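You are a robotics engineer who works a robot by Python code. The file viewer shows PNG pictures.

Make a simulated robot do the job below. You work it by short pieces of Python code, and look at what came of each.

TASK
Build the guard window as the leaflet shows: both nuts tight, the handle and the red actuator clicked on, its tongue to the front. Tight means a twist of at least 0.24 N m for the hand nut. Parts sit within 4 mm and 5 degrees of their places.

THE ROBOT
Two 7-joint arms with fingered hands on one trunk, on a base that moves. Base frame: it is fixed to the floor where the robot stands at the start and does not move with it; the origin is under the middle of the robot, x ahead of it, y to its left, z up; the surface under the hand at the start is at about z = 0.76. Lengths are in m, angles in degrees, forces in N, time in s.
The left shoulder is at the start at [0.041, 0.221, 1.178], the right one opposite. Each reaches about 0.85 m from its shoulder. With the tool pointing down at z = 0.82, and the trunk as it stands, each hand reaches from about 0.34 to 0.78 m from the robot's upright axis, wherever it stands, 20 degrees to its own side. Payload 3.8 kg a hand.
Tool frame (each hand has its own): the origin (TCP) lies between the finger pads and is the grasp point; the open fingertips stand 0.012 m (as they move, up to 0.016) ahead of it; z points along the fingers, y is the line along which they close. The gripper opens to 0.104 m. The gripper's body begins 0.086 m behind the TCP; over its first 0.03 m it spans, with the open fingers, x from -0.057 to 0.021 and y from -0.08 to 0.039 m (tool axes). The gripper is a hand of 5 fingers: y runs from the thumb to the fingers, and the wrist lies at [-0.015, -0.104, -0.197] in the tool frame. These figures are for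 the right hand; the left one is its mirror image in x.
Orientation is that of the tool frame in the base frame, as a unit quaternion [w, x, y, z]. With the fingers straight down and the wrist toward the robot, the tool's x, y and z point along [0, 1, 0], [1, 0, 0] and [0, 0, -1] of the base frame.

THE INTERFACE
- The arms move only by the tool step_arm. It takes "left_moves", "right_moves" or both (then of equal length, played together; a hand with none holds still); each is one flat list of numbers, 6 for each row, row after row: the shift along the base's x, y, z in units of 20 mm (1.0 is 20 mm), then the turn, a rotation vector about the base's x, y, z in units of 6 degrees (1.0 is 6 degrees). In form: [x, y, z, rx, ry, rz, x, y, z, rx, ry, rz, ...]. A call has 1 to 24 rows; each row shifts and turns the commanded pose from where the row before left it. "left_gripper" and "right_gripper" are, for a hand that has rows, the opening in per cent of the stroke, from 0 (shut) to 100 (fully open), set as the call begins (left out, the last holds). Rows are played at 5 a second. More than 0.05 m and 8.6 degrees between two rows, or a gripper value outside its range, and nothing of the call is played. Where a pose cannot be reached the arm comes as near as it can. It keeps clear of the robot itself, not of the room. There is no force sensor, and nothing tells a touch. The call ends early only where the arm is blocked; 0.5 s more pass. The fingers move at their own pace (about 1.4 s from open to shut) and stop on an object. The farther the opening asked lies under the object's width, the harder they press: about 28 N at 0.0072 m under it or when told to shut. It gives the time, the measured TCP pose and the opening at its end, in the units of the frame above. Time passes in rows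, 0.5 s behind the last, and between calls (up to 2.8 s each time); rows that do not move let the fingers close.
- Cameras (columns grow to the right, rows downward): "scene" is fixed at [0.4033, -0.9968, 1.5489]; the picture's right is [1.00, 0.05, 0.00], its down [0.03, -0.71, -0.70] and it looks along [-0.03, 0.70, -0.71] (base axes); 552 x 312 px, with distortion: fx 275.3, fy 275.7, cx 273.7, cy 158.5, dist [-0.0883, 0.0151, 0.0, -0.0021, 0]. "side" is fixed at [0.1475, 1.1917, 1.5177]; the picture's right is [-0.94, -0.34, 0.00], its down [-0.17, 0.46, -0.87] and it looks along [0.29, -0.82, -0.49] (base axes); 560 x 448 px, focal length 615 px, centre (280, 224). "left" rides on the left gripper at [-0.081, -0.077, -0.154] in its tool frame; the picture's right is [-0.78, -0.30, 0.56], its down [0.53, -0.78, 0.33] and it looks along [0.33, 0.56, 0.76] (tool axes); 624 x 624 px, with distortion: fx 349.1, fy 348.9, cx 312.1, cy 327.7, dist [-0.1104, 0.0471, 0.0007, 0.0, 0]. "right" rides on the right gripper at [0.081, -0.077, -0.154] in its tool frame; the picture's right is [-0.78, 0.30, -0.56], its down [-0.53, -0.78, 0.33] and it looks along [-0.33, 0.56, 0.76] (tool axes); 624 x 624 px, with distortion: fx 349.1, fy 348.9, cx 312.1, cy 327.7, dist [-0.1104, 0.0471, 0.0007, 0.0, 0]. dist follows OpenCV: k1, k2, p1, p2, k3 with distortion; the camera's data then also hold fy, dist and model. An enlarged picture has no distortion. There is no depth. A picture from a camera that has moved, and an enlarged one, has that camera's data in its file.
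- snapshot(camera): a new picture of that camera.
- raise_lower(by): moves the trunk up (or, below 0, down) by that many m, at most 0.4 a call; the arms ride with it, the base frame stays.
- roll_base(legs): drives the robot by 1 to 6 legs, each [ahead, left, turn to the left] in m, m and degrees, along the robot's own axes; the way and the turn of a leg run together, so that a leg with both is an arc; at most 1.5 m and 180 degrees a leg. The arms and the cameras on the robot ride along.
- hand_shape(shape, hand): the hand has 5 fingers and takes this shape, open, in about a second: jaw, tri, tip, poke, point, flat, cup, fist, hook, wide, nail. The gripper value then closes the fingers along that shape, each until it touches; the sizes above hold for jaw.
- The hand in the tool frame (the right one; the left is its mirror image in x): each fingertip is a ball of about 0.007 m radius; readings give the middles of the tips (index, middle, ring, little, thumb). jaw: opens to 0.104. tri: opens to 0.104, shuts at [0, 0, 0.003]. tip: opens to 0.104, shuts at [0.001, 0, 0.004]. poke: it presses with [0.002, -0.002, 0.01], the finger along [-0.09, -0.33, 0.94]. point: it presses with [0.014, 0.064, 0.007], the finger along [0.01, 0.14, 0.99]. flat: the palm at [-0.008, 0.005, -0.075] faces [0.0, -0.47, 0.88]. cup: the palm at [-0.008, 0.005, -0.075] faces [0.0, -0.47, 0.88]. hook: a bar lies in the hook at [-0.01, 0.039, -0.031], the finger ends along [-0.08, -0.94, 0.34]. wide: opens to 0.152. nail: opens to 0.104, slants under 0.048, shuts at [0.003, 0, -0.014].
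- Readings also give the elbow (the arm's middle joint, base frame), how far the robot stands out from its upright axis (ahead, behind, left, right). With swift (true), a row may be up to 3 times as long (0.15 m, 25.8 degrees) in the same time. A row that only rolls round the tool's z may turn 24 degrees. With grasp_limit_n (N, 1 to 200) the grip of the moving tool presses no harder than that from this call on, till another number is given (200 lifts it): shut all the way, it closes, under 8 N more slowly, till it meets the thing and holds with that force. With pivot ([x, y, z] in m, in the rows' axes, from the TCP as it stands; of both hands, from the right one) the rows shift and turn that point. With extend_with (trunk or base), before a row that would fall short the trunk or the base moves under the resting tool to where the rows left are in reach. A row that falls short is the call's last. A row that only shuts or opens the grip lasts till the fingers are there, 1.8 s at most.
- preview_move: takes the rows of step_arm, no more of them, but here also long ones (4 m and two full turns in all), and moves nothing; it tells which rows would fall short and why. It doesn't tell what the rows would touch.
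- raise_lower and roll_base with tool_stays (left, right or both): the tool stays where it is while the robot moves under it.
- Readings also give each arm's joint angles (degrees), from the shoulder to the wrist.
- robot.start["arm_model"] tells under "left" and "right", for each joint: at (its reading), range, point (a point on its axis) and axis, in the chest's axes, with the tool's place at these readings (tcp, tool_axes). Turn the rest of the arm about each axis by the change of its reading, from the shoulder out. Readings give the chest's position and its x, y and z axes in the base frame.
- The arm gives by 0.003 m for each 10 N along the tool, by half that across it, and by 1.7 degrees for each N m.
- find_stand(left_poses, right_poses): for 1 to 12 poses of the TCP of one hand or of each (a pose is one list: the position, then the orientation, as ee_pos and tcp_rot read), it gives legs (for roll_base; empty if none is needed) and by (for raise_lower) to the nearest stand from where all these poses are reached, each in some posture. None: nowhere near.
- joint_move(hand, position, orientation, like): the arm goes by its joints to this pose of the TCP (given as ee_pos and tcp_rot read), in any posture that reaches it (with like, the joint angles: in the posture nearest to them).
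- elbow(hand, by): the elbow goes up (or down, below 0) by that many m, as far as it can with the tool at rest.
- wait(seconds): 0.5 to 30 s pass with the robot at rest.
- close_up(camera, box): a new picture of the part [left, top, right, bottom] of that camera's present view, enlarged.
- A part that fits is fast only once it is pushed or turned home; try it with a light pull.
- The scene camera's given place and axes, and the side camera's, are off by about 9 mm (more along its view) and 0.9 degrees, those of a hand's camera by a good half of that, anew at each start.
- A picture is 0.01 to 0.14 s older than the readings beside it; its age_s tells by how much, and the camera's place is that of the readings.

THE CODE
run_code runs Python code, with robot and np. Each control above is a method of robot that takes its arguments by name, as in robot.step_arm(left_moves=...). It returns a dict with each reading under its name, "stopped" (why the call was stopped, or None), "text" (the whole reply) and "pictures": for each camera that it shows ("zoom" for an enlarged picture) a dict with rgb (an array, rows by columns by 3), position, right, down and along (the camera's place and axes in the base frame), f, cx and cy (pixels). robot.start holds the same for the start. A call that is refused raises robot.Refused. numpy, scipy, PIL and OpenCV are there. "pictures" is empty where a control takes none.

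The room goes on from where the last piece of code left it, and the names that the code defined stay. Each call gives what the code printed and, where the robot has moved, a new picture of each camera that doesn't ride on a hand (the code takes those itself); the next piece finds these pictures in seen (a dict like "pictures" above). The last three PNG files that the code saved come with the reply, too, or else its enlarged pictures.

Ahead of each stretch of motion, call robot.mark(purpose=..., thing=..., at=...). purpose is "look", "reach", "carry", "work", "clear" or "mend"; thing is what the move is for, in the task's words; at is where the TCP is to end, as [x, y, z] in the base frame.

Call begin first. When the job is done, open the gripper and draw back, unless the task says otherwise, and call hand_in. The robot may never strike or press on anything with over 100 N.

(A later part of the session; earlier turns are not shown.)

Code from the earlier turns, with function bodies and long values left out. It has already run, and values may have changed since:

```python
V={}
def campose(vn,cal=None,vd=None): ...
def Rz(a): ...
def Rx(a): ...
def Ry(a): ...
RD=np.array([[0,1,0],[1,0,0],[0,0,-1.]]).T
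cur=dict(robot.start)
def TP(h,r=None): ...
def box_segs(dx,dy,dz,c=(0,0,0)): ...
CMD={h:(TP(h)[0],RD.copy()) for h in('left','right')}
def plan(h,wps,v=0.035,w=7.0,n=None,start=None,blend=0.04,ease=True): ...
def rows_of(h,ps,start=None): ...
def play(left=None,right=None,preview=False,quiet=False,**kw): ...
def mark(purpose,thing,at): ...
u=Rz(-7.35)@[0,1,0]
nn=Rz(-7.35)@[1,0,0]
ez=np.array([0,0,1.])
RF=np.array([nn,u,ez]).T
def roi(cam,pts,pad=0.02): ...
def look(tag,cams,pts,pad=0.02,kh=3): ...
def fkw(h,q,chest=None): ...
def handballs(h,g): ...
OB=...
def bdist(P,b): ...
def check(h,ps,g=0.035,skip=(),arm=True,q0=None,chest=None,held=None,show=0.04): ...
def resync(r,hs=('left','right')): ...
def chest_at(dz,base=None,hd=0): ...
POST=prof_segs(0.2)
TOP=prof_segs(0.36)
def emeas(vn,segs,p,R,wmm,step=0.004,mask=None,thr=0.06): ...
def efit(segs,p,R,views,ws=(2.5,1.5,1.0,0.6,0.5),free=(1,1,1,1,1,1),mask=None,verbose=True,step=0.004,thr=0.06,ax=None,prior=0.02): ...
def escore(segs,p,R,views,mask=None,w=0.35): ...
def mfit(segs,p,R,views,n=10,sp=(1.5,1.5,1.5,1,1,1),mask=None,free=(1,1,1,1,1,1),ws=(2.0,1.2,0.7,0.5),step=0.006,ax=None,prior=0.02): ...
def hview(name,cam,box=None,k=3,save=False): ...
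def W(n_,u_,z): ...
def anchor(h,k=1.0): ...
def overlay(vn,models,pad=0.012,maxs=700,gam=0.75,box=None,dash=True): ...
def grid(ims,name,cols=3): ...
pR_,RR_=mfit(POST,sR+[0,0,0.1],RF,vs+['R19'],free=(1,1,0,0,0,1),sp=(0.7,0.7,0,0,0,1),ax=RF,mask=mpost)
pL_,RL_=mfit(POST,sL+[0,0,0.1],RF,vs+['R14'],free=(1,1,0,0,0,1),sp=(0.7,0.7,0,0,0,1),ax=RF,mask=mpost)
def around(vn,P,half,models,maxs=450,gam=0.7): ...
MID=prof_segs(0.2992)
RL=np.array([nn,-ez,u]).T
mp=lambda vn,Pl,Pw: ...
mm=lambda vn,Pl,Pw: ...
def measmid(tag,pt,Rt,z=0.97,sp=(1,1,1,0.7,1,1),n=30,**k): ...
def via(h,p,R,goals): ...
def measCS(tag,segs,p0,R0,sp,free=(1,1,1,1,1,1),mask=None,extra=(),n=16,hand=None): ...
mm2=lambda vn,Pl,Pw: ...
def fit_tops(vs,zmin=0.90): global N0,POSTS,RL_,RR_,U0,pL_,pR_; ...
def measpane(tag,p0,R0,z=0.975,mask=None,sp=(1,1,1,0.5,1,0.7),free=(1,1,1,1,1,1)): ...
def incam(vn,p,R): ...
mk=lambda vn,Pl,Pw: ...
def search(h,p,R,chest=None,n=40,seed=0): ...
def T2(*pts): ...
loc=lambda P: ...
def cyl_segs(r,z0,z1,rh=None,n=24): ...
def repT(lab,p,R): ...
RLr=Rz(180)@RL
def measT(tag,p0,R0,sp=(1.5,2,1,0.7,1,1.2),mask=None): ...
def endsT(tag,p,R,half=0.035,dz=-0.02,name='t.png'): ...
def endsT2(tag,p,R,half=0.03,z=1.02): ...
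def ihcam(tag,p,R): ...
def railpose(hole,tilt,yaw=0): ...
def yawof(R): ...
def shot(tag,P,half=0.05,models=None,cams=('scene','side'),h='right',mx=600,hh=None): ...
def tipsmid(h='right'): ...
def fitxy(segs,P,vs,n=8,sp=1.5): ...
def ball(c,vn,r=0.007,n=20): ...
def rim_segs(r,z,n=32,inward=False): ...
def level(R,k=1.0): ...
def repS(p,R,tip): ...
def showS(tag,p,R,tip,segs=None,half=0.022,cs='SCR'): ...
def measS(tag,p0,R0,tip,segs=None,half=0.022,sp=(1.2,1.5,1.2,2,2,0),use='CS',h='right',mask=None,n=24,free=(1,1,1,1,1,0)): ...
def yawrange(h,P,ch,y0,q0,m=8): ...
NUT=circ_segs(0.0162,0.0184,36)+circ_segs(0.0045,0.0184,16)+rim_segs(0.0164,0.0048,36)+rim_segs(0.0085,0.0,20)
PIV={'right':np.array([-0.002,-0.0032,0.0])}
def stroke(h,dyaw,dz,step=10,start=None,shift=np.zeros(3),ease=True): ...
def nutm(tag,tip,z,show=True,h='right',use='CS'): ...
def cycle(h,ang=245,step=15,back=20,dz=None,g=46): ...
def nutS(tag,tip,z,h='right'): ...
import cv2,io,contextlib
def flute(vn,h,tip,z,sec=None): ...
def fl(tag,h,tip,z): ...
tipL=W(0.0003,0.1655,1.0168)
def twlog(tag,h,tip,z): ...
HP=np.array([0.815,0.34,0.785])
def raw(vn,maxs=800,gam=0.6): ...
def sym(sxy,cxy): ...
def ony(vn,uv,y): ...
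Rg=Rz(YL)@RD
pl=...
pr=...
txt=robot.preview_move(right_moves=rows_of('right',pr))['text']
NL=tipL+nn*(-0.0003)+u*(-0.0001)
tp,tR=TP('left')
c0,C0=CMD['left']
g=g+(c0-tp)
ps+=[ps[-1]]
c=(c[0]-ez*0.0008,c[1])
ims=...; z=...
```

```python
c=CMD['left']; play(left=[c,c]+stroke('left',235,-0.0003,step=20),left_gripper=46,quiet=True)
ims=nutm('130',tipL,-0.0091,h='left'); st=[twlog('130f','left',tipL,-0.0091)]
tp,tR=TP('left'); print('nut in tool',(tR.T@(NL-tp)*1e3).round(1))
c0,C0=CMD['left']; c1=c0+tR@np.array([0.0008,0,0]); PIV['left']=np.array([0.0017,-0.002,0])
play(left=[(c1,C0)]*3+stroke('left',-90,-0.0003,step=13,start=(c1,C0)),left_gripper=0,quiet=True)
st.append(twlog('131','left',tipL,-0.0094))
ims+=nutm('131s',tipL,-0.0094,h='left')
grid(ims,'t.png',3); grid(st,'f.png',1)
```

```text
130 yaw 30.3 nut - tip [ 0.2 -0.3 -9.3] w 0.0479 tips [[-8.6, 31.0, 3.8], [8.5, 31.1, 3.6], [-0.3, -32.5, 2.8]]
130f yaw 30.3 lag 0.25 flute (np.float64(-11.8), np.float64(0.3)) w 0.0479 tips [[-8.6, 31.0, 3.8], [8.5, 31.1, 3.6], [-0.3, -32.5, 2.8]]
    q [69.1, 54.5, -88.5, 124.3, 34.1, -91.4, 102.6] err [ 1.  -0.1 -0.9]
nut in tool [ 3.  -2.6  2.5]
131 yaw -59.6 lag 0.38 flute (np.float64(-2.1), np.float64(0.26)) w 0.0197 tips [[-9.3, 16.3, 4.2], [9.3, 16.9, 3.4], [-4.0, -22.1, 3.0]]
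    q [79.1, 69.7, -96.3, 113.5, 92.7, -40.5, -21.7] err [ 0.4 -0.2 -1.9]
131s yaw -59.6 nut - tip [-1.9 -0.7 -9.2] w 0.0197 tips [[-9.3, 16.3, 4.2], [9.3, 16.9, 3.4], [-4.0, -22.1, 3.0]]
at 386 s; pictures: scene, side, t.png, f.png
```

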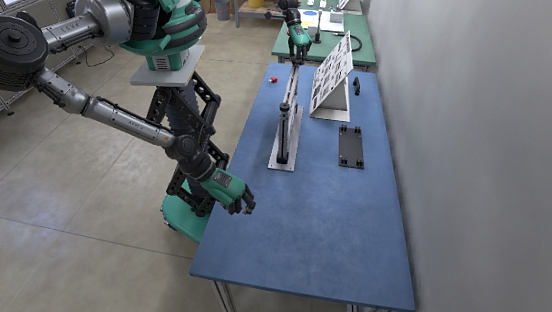

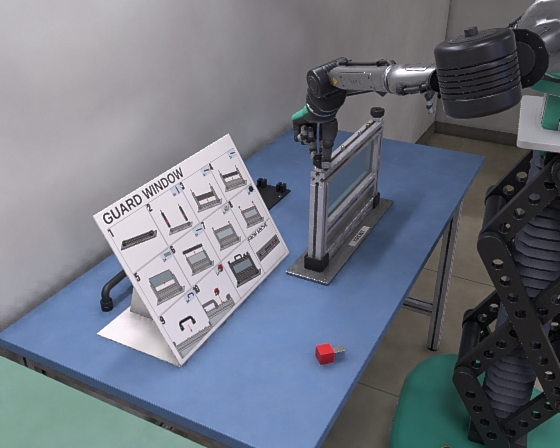

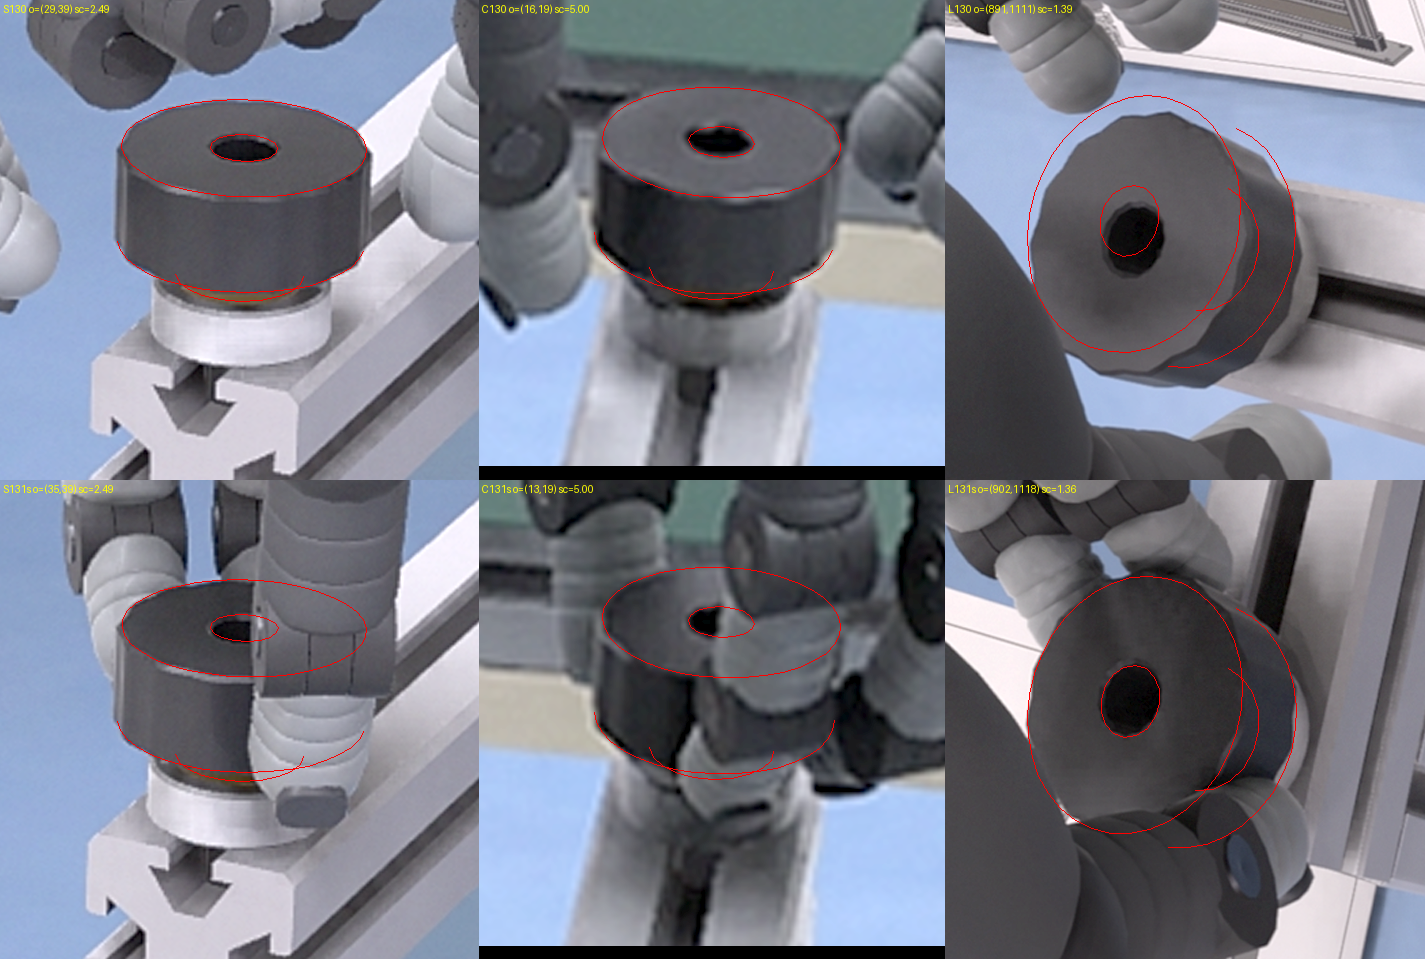

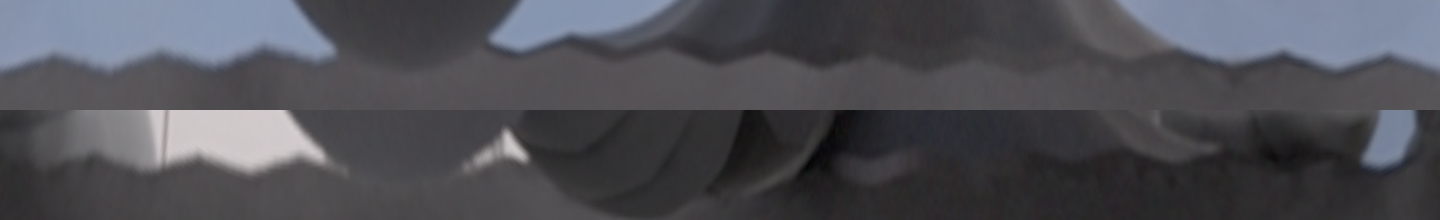

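```python
def flute_sec(): pass
_flute=flute
def flute(vn,h,tip,z,sec=None): return _flute(vn,h,tip,z,sec or ((245,355) if h=='right' else (5,75)))
print(flute('L130f','left',tipL,-0.0092)[:2] if False else '',flute('L131','left',tipL,-0.0094)[:2])
for i in range(2):
    play(left=stroke('left',-6,0,step=6,ease=False)*2,quiet=True); st.append(twlog('13%d'%(i+2),'left',tipL,-0.0095))
    t=cur['left_fingertips'][4]
    if t[2]<0.0012 or t[0]<-0.007: break
ims=nutm('134',tipL,-0.0095,h='left'); grid(ims,'t.png',3); grid(st,'f.png',1)
```

```text
(np.float64(-2.0), np.float64(0.28))
132 yaw -65.4 lag 0.60 flute (np.float64(-2.8), np.float64(0.28)) w 0.02 tips [[-9.3, 16.3, 4.2], [9.3, 16.9, 3.4], [-4.0, -22.1, 3.0]]
    q [78.3, 68.8, -95.0, 111.2, 99.0, -42.6, -31.9] err [ 0.2 -0.2 -2. ]
133 yaw -71.5 lag 0.53 flute (np.float64(-3.2), np.float64(0.28)) w 0.0193 tips [[-9.3, 16.3, 4.2], [7.9, 17.4, 2.5], [-2.3, -21.6, 3.3]]
    q [77.4, 67.5, -93.6, 108.5, 104.4, -45.7, -41.4] err [ 0.8 -0.4 -1.1]
134 yaw -71.5 nut - tip [-1.9 -0.5 -9.3] w 0.0193 tips [[-9.3, 16.3, 4.2], [7.9, 17.4, 2.5], [-2.3, -21.6, 3.3]]
at 388 s; pictures: scene, side, t.png, f.png
```

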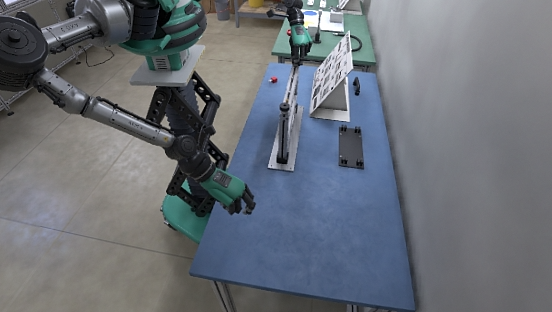

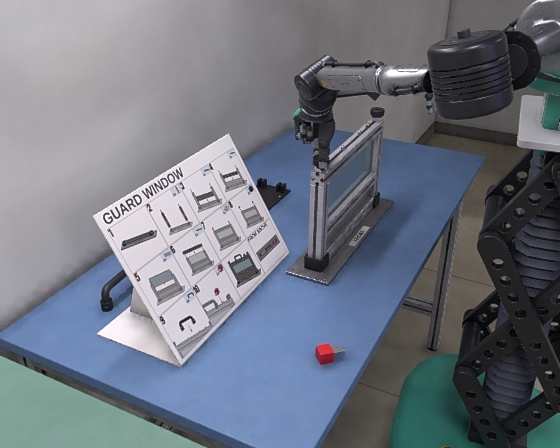

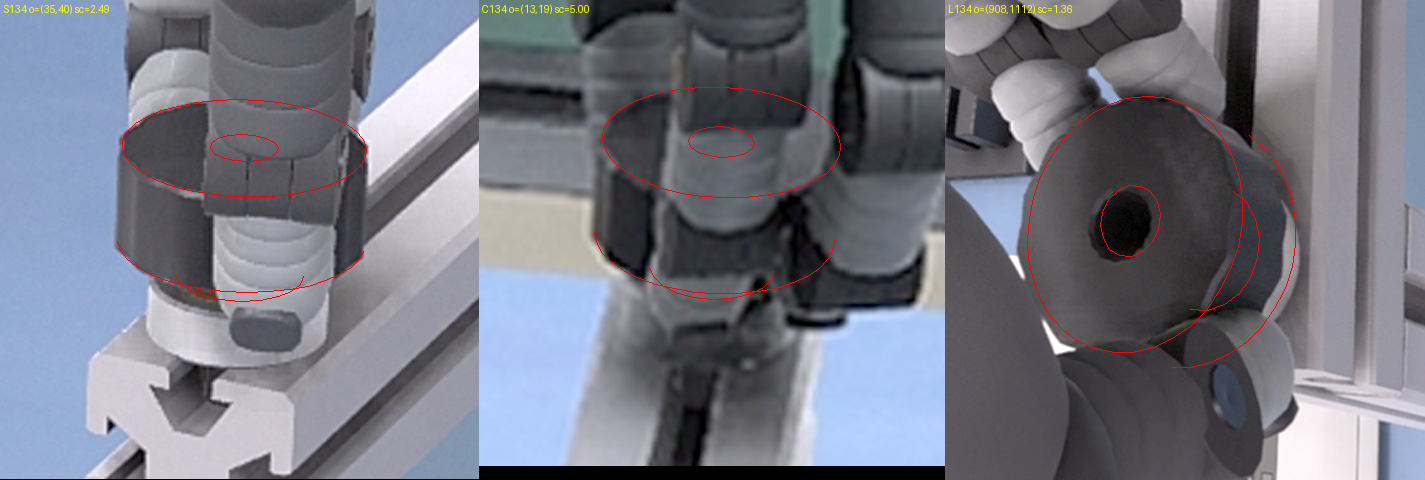

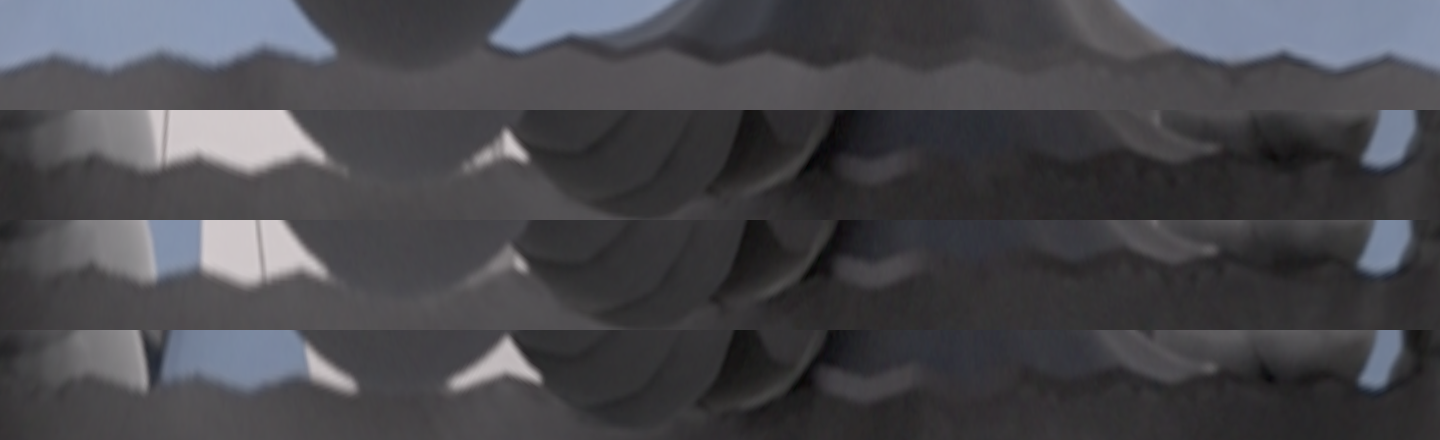

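```python
ph0=-3.2; st=st[-1:]
for i in range(5):
    play(left=stroke('left',-15,-0.00005,step=7.5,ease=False),quiet=True); tag='14%d'%i; st.append(twlog(tag,'left',tipL,-0.0095))
    ph=flute('L'+tag,'left',tipL,-0.0095)[0]; dph=(ph-ph0+8)%25.71-8
    t=cur['left_fingertips'][4]
    if dph>3.5 or t[2]<0.0012 or t[0]<-0.007: break
ims=nutm('145',tipL,-0.0095,h='left'); grid(ims,'t.png',3); grid(st,'f.png',1)
```

```text
140 yaw -86.0 lag 1.01 flute (np.float64(-2.7), np.float64(0.26)) w 0.0195 tips [[-9.0, 16.4, 3.9], [8.3, 17.5, 4.2], [-2.3, -21.6, 3.3]]
    q [75.8, 63.7, -90.6, 102.3, 112.9, -54.7, -60.0] err [ 1.1 -0.7 -1.1]
141 yaw -101.3 lag 0.75 flute (np.float64(6.0), np.float64(0.28)) w 0.0187 tips [[-8.7, 14.0, 4.7], [9.1, 17.8, 4.3], [-2.2, -21.8, 3.0]]
    q [76.5, 58.6, -90.6, 95.3, 118.2, -65.0, -75.6] err [ 0.3  0.4 -1.4]
145 yaw -101.3 nut - tip [-12.2  28.8   3.3] w 0.0187 tips [[-8.7, 14.0, 4.7], [9.1, 17.8, 4.3], [-2.2, -21.8, 3.0]]
at 389 s; pictures: scene, side, t.png, f.png
```

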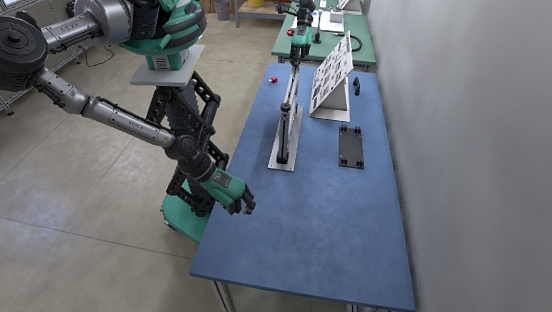

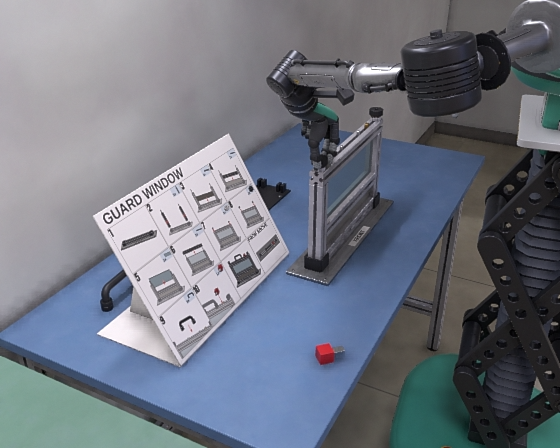

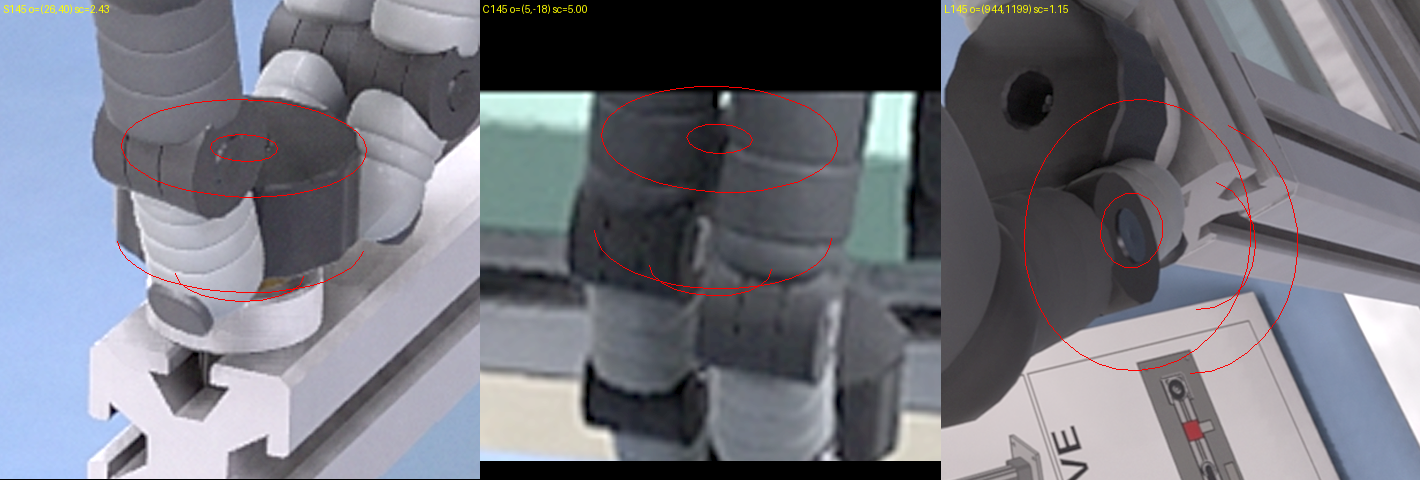

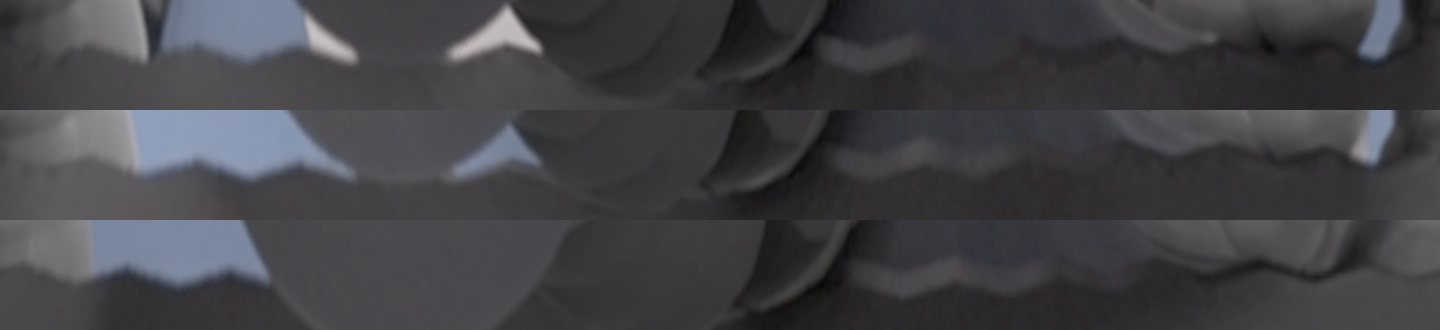

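```python
def nutxy(tag,tip,z,vs,h):
    with contextlib.redirect_stdout(io.StringIO()):
        p,R=mfit(NUT,tip+ez*z,np.eye(3),vs,sp=(2,2,0,0,0,0),free=(1,1,0,0,0,0),n=30,step=0.002)
    tp,tR=TP(h); print(vs,'nut - tip',(RF.T@(p-tip)*1e3).round(1),'in tool',(tR.T@(p-tp)*1e3).round(1)); return p
pa=nutxy('145',tipL,-0.0096,['S145'],'left'); pb=nutxy('145',tipL,-0.0096,['L145'],'left')
grid([around(vn,tipL,0.035,[(NUT,P,np.eye(3))],maxs=600) for vn,P in(('S145',pa),('L145',pb))],'t.png',2)
```

```text
['S145'] nut - tip [ 1.8 -1.5 -9.6] in tool [ 4.  -0.5 11.2]
['L145'] nut - tip [ 1.4 -1.  -9.6] in tool [ 3.6 -0.9 11.2]
at 389 s; pictures: t.png
```

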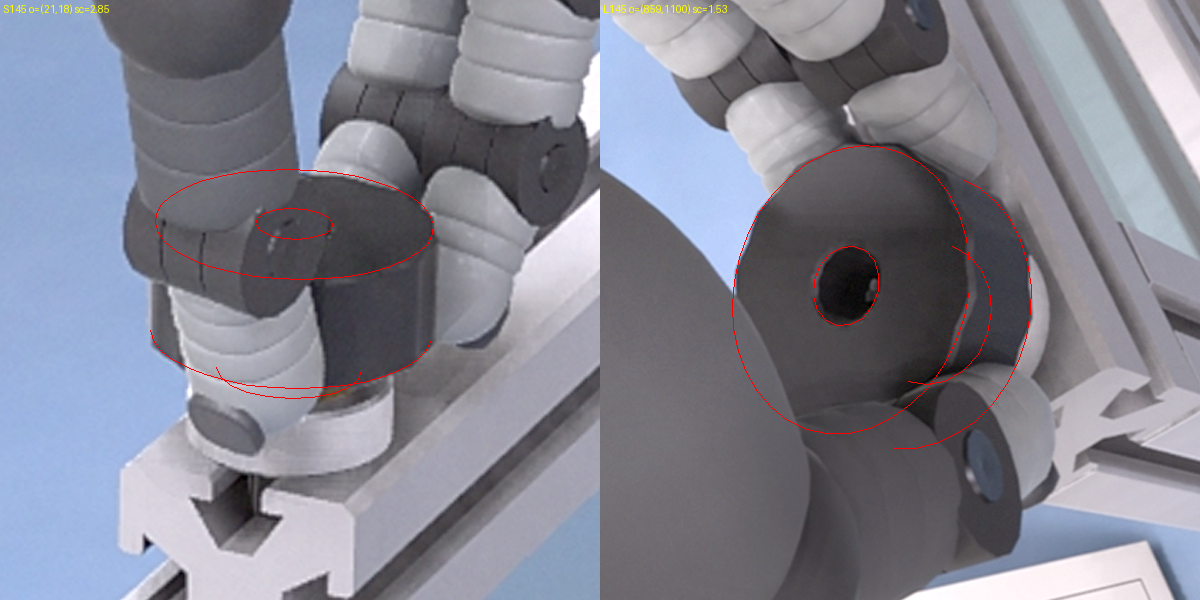

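```python
PIV['left']=np.array([0.003,-0.001,0])
for i in range(2):
    play(left=stroke('left',-6,0,step=6,ease=False,shift=-nn*0.0005+u*0.0004)*2,quiet=True); tag='15%d'%i; st.append(twlog(tag,'left',tipL,-0.0096))
    pb=nutxy(tag,tipL,-0.0096,['L'+tag],'left')
    t=cur['left_fingertips'][4]; tp,tR=TP('left')
    if t[2]<0.0012 or t[0]<-0.007 or (tR.T@(pb-tp))[0]>0.006: break
grid([around('L'+tag,tipL,0.035,[(NUT,pb,np.eye(3))],maxs=600)],'t.png',2); grid(st,'f.png',1)
```

```text
150 yaw -107.2 lag 0.75 flute (np.float64(11.3), np.float64(0.27)) w 0.0196 tips [[-8.7, 14.0, 4.7], [11.0, 18.2, 3.7], [-3.2, -20.0, 3.2]]
    q [76.3, 56.6, -89.9, 92.8, 119.0, -69.1, -80.9] err [ 1.  -0.1 -0. ]
['L150'] nut - tip [ 3.1 -2.1 -9.6] in tool [ 5.2 -0.1 12.6]
151 yaw -112.7 lag 1.27 flute (np.float64(11.5), np.float64(0.21)) w 0.0197 tips [[-8.7, 14.0, 4.7], [11.5, 17.3, 2.6], [-3.2, -20.0, 3.2]]
    q [76.2, 54.7, -89.4, 90.5, 119.5, -72.9, -85.7] err [ 1.6 -0.5 -0. ]
['L151'] nut - tip [ 1.2 -1.4 -9.6] in tool [ 3.1 -0.4 12.6]
at 391 s; pictures: scene, side, t.png, f.png
```

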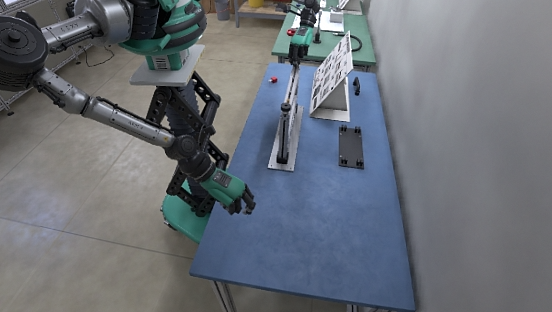

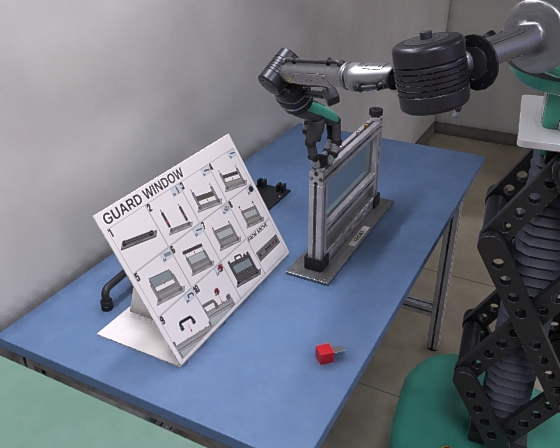

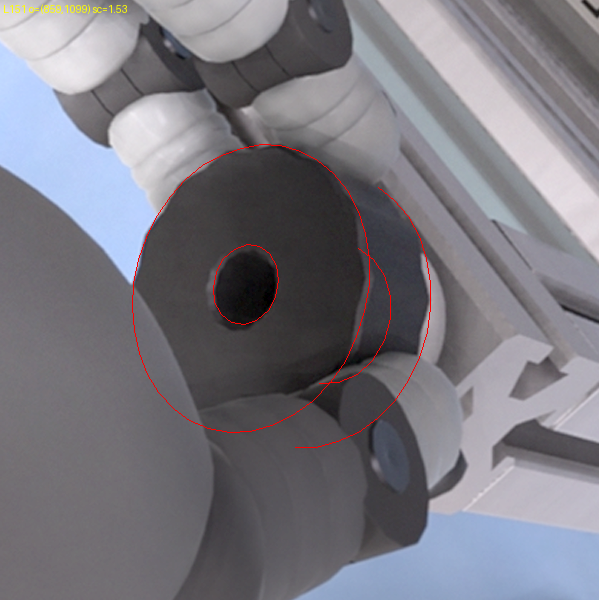

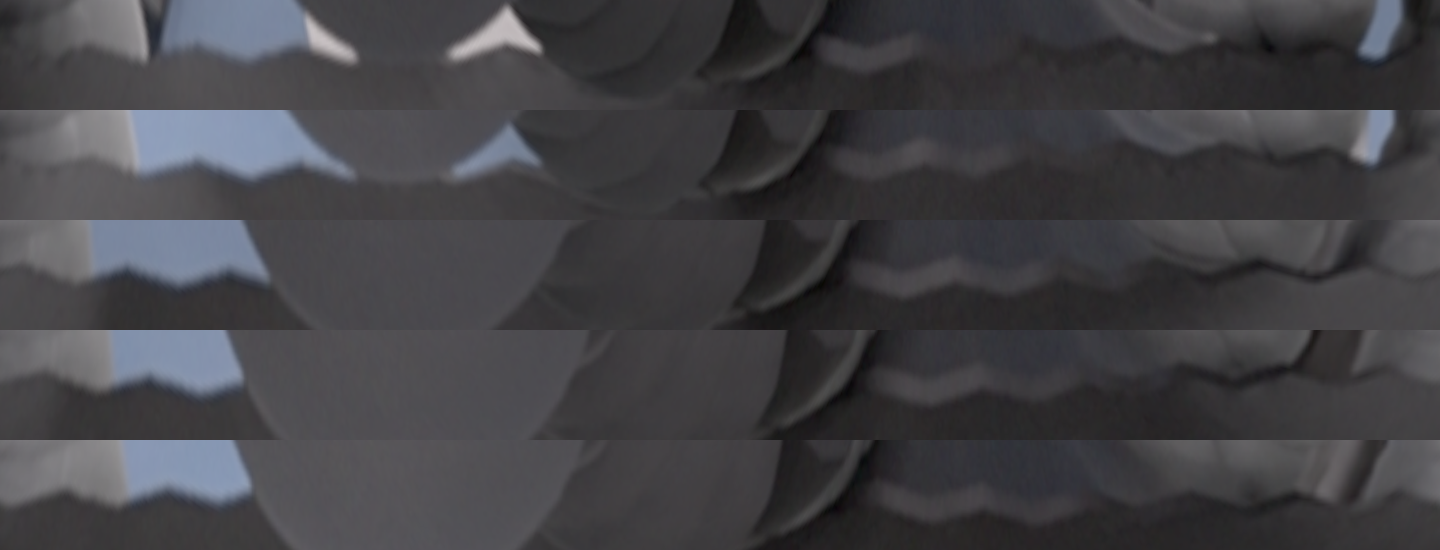

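```python
c0,C0=CMD['left']
mark('clear','hand nut',TP('left')[0]+ez*0.06)
play(left=[(c0,C0)]*3,left_gripper=46,quiet=True)
st=[twlog('152','left',tipL,-0.0096)]
pb=nutxy('152',tipL,-0.0096,['L152'],'left')
vs=look('153',('scene','side'),[W(0,0.2,0.76),W(0,-0.2,0.76),W(0,0.2,1.06),W(0,-0.2,1.06)],0.02)
p,R=mfit(TOP,W(0.0,0.0,0.984),RLr,vs,sp=(1.0,1.5,1,0.4,1,0.4),n=30,ax=RF); repT('CS ',p,R)
pm=W(-0.001,0,0.8533)
ms=[(TOP,p,R),(POST,pL_,RL_),(POST,pR_,RR_),(MID,pm,RL)]
grid([overlay(vn,ms,box=[0,0]+list(V[vn]['rgb'].shape[1::-1]),maxs=1100) for vn in ('S153','C153')],'t.png',3)
```

```text
152 yaw -113.5 lag 0.46 flute (np.float64(-10.3), np.float64(0.27)) w 0.048 tips [[-8.3, 30.8, 4.4], [8.2, 30.8, 4.1], [0.2, -31.9, 3.1]]
    q [76.3, 54.4, -89.4, 90.2, 119.5, -73.6, -86.3] err [ 1.4 -1.4 -0.6]
['L152'] nut - tip [ 0.8 -2.4 -9.6] in tool [ 2.8 -0.3 12. ]
scores [(784, np.float64(0.0)), (764, np.float64(1.0)), (764, np.float64(1.9)), (764, np.float64(1.9)), (764, np.float64(1.9)), (764, np.float64(1.9))]
{'C153': (436, 0.32), 'S153': (639, 0.2)}
CS  centre [  0.4  -0.5 983.9] rot [0.02 0.98 0.11] | holes bottom: R [   0.5 -165.5  968.9] L [ -0.3 164.5 969. ]
at 393 s; pictures: scene, side, t.png
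```

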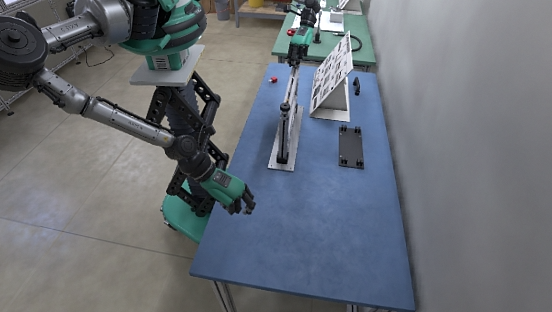

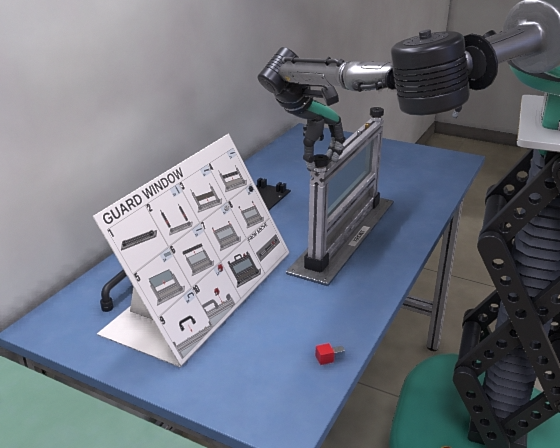

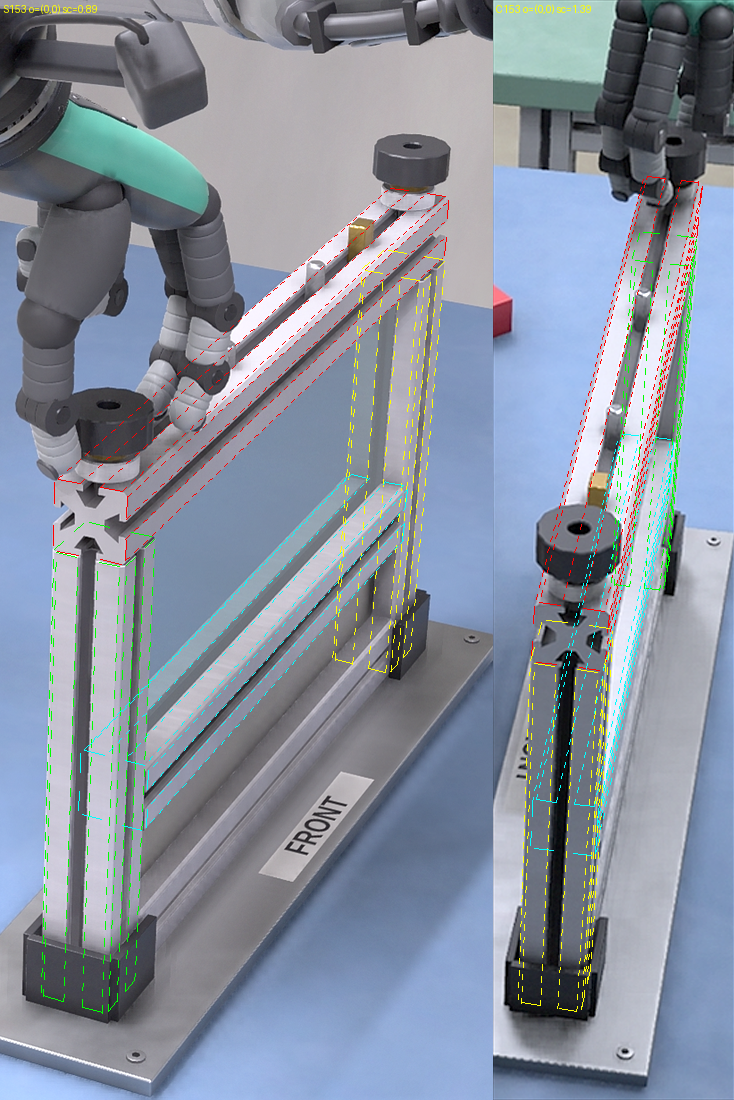

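```python
pTop,RTop=p,R
hview('Sh','side',roi('side',[HP+[0,0.07,0.04],HP+[0,-0.07,-0.03],HP+[0,0.07,-0.03]],0.03),k=6); hview('Ch','scene',roi('scene',[HP+[0,0.07,0.04],HP+[0,-0.07,-0.03]],0.03),k=6)
def sil(A,B,r,cam):
    t=(B-A)/np.linalg.norm(B-A); v=(A+B)/2-cam; n=np.cross(t,v); n/=np.linalg.norm(n); v=-v/np.linalg.norm(v)
    return [(A+s*r*n,B+s*r*n,[v],'sil') for s in(-1,1)]
HD=dict(L=0.05,rf=0.0105,hf=0.018,r=0.007,H=0.042,rb=0.015)
def handle_segs(vn,p,R,d=None):
    d=d or HD; cam=R.T@(campose(vn)[0]-p); S=[]
    for s in(-1,1):
        c=np.array([0,s*d['L'],0])
        S+=[(a+c,b+c,n,k) for a,b,n,k in rim_segs(d['rf'],0.0,20)+rim_segs(d['rf'],d['hf'],20)]
        S+=sil(c,c+[0,0,d['hf']],d['rf'],cam)+sil(c+[0,0,d['hf']+0.003],c+[0,0,d['H']-d['rb']],d['r'],cam)
        P=[np.array([0,s*(d['L']-d['rb']+d['rb']*np.cos(a)),d['H']-d['rb']+d['rb']*np.sin(a)]) for a in np.linspace(0,np.pi/2,6)]
        for a,b in zip(P[:-1],P[1:]): S+=sil(a,b,d['r'],cam)
    return S+sil(np.array([0,-d['L']+d['rb'],d['H']]),np.array([0,d['L']-d['rb'],d['H']]),d['r'],cam)
pH=np.array([0.815,0.340,0.7607]); RH=Rz(-2.3)
def showH(vs,p,R,extra=(),maxs=800,pad=0.015,name='t.png'): grid([overlay(vn,[(handle_segs(vn,p,R),p,R)]+list(extra),maxs=maxs,pad=pad,gam=0.55) for vn in vs],name,3)
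showH(['Sh','Ch'],pH,RH,maxs=900)
```

```text
at 393 s; pictures: t.png
```

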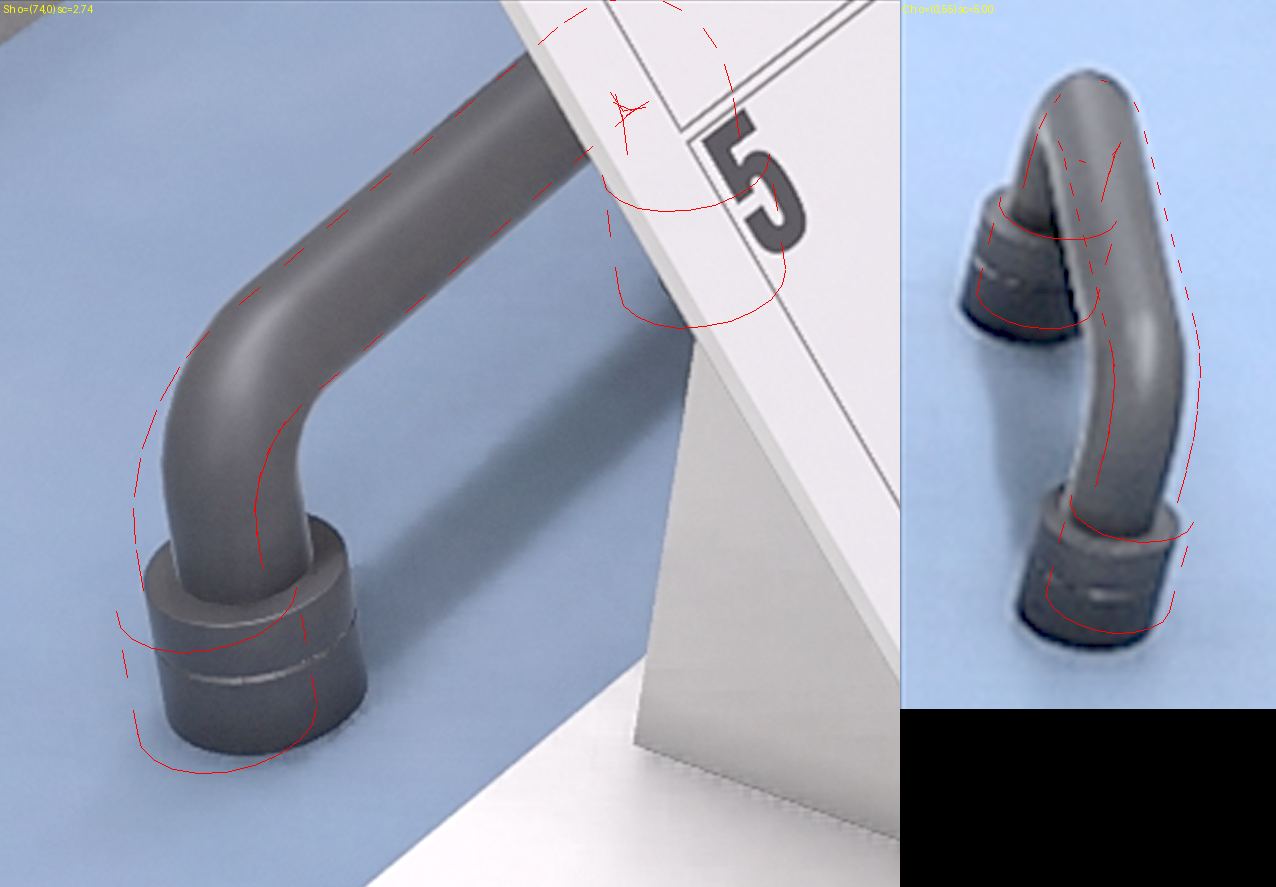

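```python
_emeas=emeas
def emeas(vn,segs,p,R,wmm,**k): return _emeas(vn,segs(vn,p,R) if callable(segs) else segs,p,R,wmm,**k)
HD.update(rf=0.012,r=0.008,hf=0.019,H=0.044,rb=0.016)
mkH=lambda vn,Pl,Pw: (vn=='Sh' and Pl[1]<-0.02)
def fitdims(p,R,vs,mask,free,keys,rounds=2):
    for it in range(rounds):
        for k,ds in keys:
            best=None; v0=HD[k]
            for d in ds:
                HD[k]=v0+d; pp,RR=efit(handle_segs,p,R,vs,ws=(1.2,0.7,0.5),free=free,mask=mask,verbose=False,step=0.002,ax=None)
                sc=escore(handle_segs,pp,RR,vs,mask)
                if best is None or sc>best[0]: best=(sc,HD[k],pp,RR)
            HD[k]=best[1]; p,R=best[2],best[3]
        print(round(best[0]),{k:round(v*1e3,1) for k,v in HD.items()},p,yawof(R@RD))
    return p,R
pH,RH=mfit(handle_segs,np.array([0.812,0.336,0.7607]),RH,['Sh','Ch'],sp=(1.5,2,0,0,0,1),free=(1,1,0,0,0,1),n=20,mask=mkH,step=0.002)
dd=np.array([-1,-0.5,0,0.5,1])*1e-3
pH,RH=fitdims(pH,RH,['Sh','Ch'],mkH,(1,1,0,0,0,1),[('H',dd*1.5),('r',dd/2),('rf',dd/2),('hf',dd*1.5),('rb',dd*3)])
showH(['Sh','Ch'],pH,RH,maxs=900)
```

```text
scores [(88, np.float64(0.0)), (88, np.float64(0.0)), (88, np.float64(0.0)), (88, np.float64(0.0)), (88, np.float64(0.0)), (87, np.float64(0.0))]
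{'Sh': (58, 0.12), 'Ch': (79, 0.81)}
104 {'L': 50.0, 'rf': np.float64(11.8), 'hf': np.float64(20.5), 'r': np.float64(7.8), 'H': np.float64(44.8), 'rb': np.float64(13.0)} [0.8119 0.3345 0.7607] -3.8451411916643394
106 {'L': 50.0, 'rf': np.float64(11.8), 'hf': np.float64(20.5), 'r': np.float64(7.8), 'H': np.float64(46.2), 'rb': np.float64(11.5)} [0.8105 0.3361 0.7607] -3.7949370326396616
at 393 s; pictures: t.png
```

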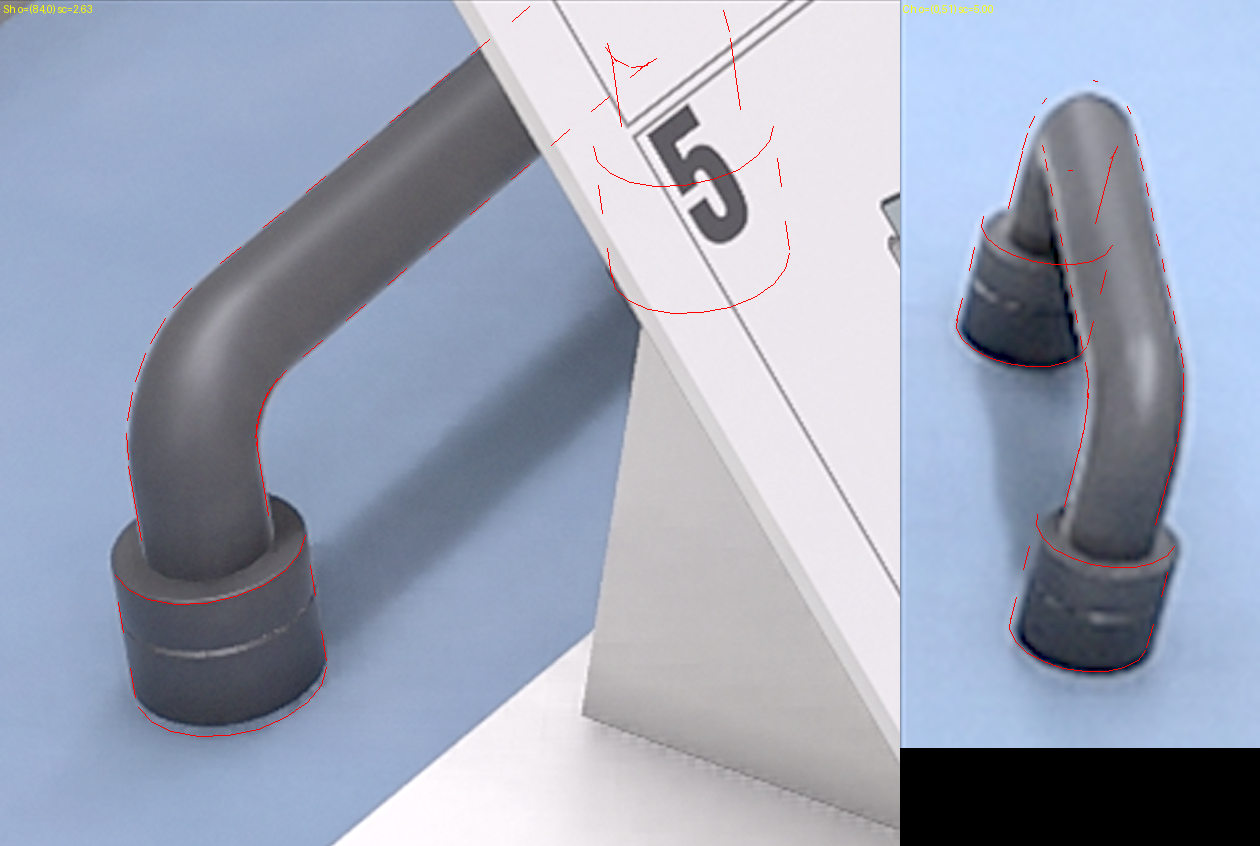

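```python
HD.update(rf=0.0118,r=0.0076,hf=0.0185,H=0.0435,rb=0.013)
pH,RH=mfit(handle_segs,np.array([0.812,0.334,0.7607]),Rz(-3.3),['Sh','Ch'],sp=(0.7,1,0,0,0,0.7),free=(1,1,0,0,0,1),n=20,mask=mkH,step=0.002); print(pH,yawof(RH@RD))
print(OB['leaflet'],OB['wall'])
lf=(box_segs(*(2*OB['leaflet'][2])),OB['leaflet'][0],OB['leaflet'][1])
grid([overlay('Sh',[(handle_segs('Sh',pH,RH),pH,RH)],maxs=600),overlay('Ch',[(handle_segs('Ch',pH,RH),pH,RH)],maxs=600),overlay('Sw',[lf],maxs=700),overlay('Cw',[lf],maxs=700)],'t.png',2)
bar=pH+ez*HD['H']
def grasp_pose(phi,pre=-5.5): 
    Rg=RH@Ry(phi)@Rz(pre)@RD; return bar-Rg@np.array([0.0,0,0.003]),Rg
def armclear(h,p,R,q,ch,g=0.04):
    _,_,pts=fkw(h,q,ch); B=handballs(h,g); P=B[:,:3]@R.T+p; rad=B[:,3]
    A=np.array([pts[3]+(pts[5]-pts[3])*t for t in np.linspace(0,1,21)]); ra=np.array([0.065]+[0.035]*20)
    return {k:(round((bdist(P,OB[k])-rad).min()*1e3),round((bdist(A,OB[k])-ra).min()*1e3)) for k in('leaflet','wall')}
res=[]
for th in(-45,-60,-75):
  for bu in(0.25,0.32):
    for dz in(0.0,0.05,0.10):
      af=0.10+(0.15-dz)*0.25; bn=-0.20-0.035-(af*np.cos(np.radians(th))+0.145*abs(np.sin(np.radians(th))))
      b=W(bn,bu,0); ch=chest_at(dz,b[:2],th-7.3)
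      for phi in(28,36):
        p_,R_=grasp_pose(phi); o=search('left',p_,R_,ch,n=10)
        if not o: continue
        cs=[(armclear('left',p_,R_,a[1],ch),a) for a in o if a[0]>=8]
        if not cs: continue
        c_,a=max(cs,key=lambda t:t[0]['leaflet'][1]); print(th,bu,dz,round(bn,3),phi,c_,a[0],a[1].tolist(),a[2])
```

```text
scores [(86, np.float64(0.0)), (85, np.float64(0.2)), (85, np.float64(0.3)), (85, np.float64(0.3)), (84, np.float64(0.1)), (81, np.float64(1.3))]
{'Sh': (68, 0.16), 'Ch': (68, 0.49)}
[0.8133 0.3338 0.7607] -2.975023342522097
(array([0.6467, 0.2672, 0.8955]), array([[ 0.8584,  0.1272,  0.496 ],
       [-0.1101,  0.9919, -0.0708],
       [-0.501 ,  0.    ,  0.8654]]), array([0.004 , 0.2125, 0.1504])) (array([ 0.939 , -0.0718,  1.    ]), array([[ 0.9919,  0.1272,  0.    ],
       [-0.1272,  0.9919,  0.    ],
       [ 0.    ,  0.    ,  1.    ]]), array([0.05, 1.5 , 1.  ]))
-45 0.25 0.0 -0.435 28 {'leaflet': (29, -19), 'wall': (51, 89)} 37 [71.0, 26.0, 87.0, 48.0, -57.0, -78.0, -31.0] [0.506 0.261 1.071]
-45 0.25 0.0 -0.435 36 {'leaflet': (60, -9), 'wall': (43, 57)} 16 [73.0, 41.0, 86.0, 18.0, -62.0, -79.0, -17.0] [0.529 0.333 1.099]
-45 0.25 0.05 -0.426 28 {'leaflet': (29, -13), 'wall': (51, 91)} 35 [62.0, 29.0, 89.0, 37.0, -55.0, -71.0, -25.0] [0.505 0.295 1.108]
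-45 0.32 0.0 -0.435 28 {'leaflet': (29, -6), 'wall': (51, 90)} 15 [77.0, 72.0, -93.0, 51.0, -82.0, 61.0, -157.0] [0.536 0.49  1.137]
-45 0.32 0.0 -0.435 36 {'leaflet': (60, -13), 'wall': (43, 58)} 26 [74.0, 30.0, 84.0, 28.0, -62.0, -81.0, -15.0] [0.526 0.345 1.089]
-45 0.32 0.05 -0.426 28 {'leaflet': (29, -4), 'wall': (51, 91)} 12 [64.0, 63.0, -87.0, 40.0, -81.0, 57.0, -160.0] [0.535 0.469 1.157]
-45 0.32 0.1 -0.417 28 {'leaflet': (29, -1), 'wall': (51, 88)} 15 [49.0, 35.0, 38.0, 17.0, -7.0, -65.0, -2.0] [0.514 0.398 1.148]
-60 0.25 0.0 -0.429 28 {'leaflet': (29, 21), 'wall': (51, 87)} 14 [-39.0, 113.0, -44.0, 58.0, 11.0, 40.0, 158.0] [0.559 0.321 1.229]
-60 0.25 0.0 -0.429 36 {'leaflet': (60, -17), 'wall': (43, 60)} 31 [64.0, 47.0, 101.0, 42.0, -63.0, -84.0, -33.0] [0.544 0.244 1.079]
-60 0.25 0.05 -0.423 28 {'leaflet': (29, -14), 'wall': (51, 89)} 40 [56.0, 38.0, 104.0, 51.0, -53.0, -75.0, -37.0] [0.522 0.231 1.096]
-60 0.25 0.05 -0.423 36 {'leaflet': (60, -3), 'wall': (43, 57)} 27 [53.0, 49.0, 105.0, 29.0, -60.0, -77.0, -26.0] [0.541 0.283 1.116]
-60 0.25 0.1 -0.417 28 {'leaflet': (29, -1), 'wall': (51, 88)} 38 [46.0, 40.0, 106.0, 40.0, -50.0, -68.0, -32.0] [0.52  0.264 1.132]
-60 0.32 0.0 -0.429 28 {'leaflet': (29, 21), 'wall': (51, 89)} 13 [-53.0, 126.0, -41.0, 64.0, -150.0, -38.0, -25.0] [0.565 0.322 1.237]
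-60 0.32 0.0 -0.429 36 {'leaflet': (60, -18), 'wall': (43, 58)} 30 [68.0, 37.0, 96.0, 49.0, -62.0, -85.0, -29.0] [0.537 0.263 1.071]
-60 0.32 0.05 -0.423 28 {'leaflet': (29, 14), 'wall': (51, 90)} 12 [48.0, 89.0, -87.0, 57.0, -65.0, 46.0, -160.0] [0.559 0.461 1.205]
-60 0.32 0.05 -0.423 36 {'leaflet': (60, -5), 'wall': (43, 58)} 37 [58.0, 39.0, 99.0, 39.0, -59.0, -78.0, -24.0] [0.536 0.297 1.107]
-60 0.32 0.1 -0.417 28 {'leaflet': (29, 16), 'wall': (51, 88)} 10 [26.0, 79.0, -67.0, 46.0, -68.0, 45.0, -162.0] [0.559 0.45  1.211]
-60 0.32 0.1 -0.417 36 {'leaflet': (60, 17), 'wall': (43, 56)} 10 [38.0, 51.0, 55.0, 12.0, -5.0, -70.0, -7.0] [0.548 0.372 1.16 ]
-75 0.25 0.0 -0.411 28 {'leaflet': (29, 22), 'wall': (51, 89)} 32 [-3.0, 107.0, -96.0, 63.0, 32.0, 40.0, 140.0] [0.581 0.261 1.236]
-75 0.25 0.0 -0.411 36 {'leaflet': (60, 29), 'wall': (43, 57)} 15 [-51.0, 102.0, -67.0, 49.0, -133.0, -58.0, -39.0] [0.588 0.234 1.186]
-75 0.25 0.05 -0.407 28 {'leaflet': (29, 27), 'wall': (51, 88)} 28 [-5.0, 100.0, -93.0, 58.0, 26.0, 36.0, 144.0] [0.586 0.283 1.251]
-75 0.25 0.05 -0.407 36 {'leaflet': (60, 33), 'wall': (43, 58)} 8 [-53.0, 93.0, -50.0, 42.0, -156.0, -52.0, -29.0] [0.587 0.28  1.21 ]
-75 0.25 0.1 -0.404 28 {'leaflet': (29, 27), 'wall': (51, 89)} 24 [-7.0, 91.0, -90.0, 50.0, 21.0, 34.0, 148.0] [0.587 0.3   1.256]
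-75 0.25 0.1 -0.404 36 {'leaflet': (60, 30), 'wall': (43, 59)} 14 [16.0, 79.0, -128.0, 28.0, -150.0, -54.0, -26.0] [0.577 0.29  1.2  ]
-75 0.32 0.0 -0.411 28 {'leaflet': (29, 29), 'wall': (51, 87)} 23 [-13.0, 113.0, -80.0, 71.0, 25.0, 34.0, 149.0] [0.586 0.304 1.257]
-75 0.32 0.0 -0.411 36 {'leaflet': (60, 37), 'wall': (43, 58)} 15 [-17.0, 107.0, -76.0, 59.0, 17.0, 48.0, 157.0] [0.593 0.308 1.227]
-75 0.32 0.05 -0.407 28 {'leaflet': (29, 24), 'wall': (51, 91)} 15 [-51.0, 109.0, -56.0, 66.0, -135.0, -35.0, -39.0] [0.595 0.284 1.26 ]
-75 0.32 0.05 -0.407 36 {'leaflet': (60, 42), 'wall': (43, 56)} 13 [-47.0, 101.0, -49.0, 52.0, 19.0, 46.0, 159.0] [0.598 0.317 1.236]
-75 0.32 0.1 -0.404 28 {'leaflet': (29, 27), 'wall': (51, 90)} 13 [-51.0, 97.0, -41.0, 58.0, 13.0, 29.0, 159.0] [0.6   0.339 1.275]
-75 0.32 0.1 -0.404 36 {'leaflet': (60, 4), 'wall': (43, 59)} 25 [37.0, 48.0, 122.0, 42.0, -56.0, -75.0, -30.0] [0.551 0.265 1.132]
at 393 s; pictures: t.png
```

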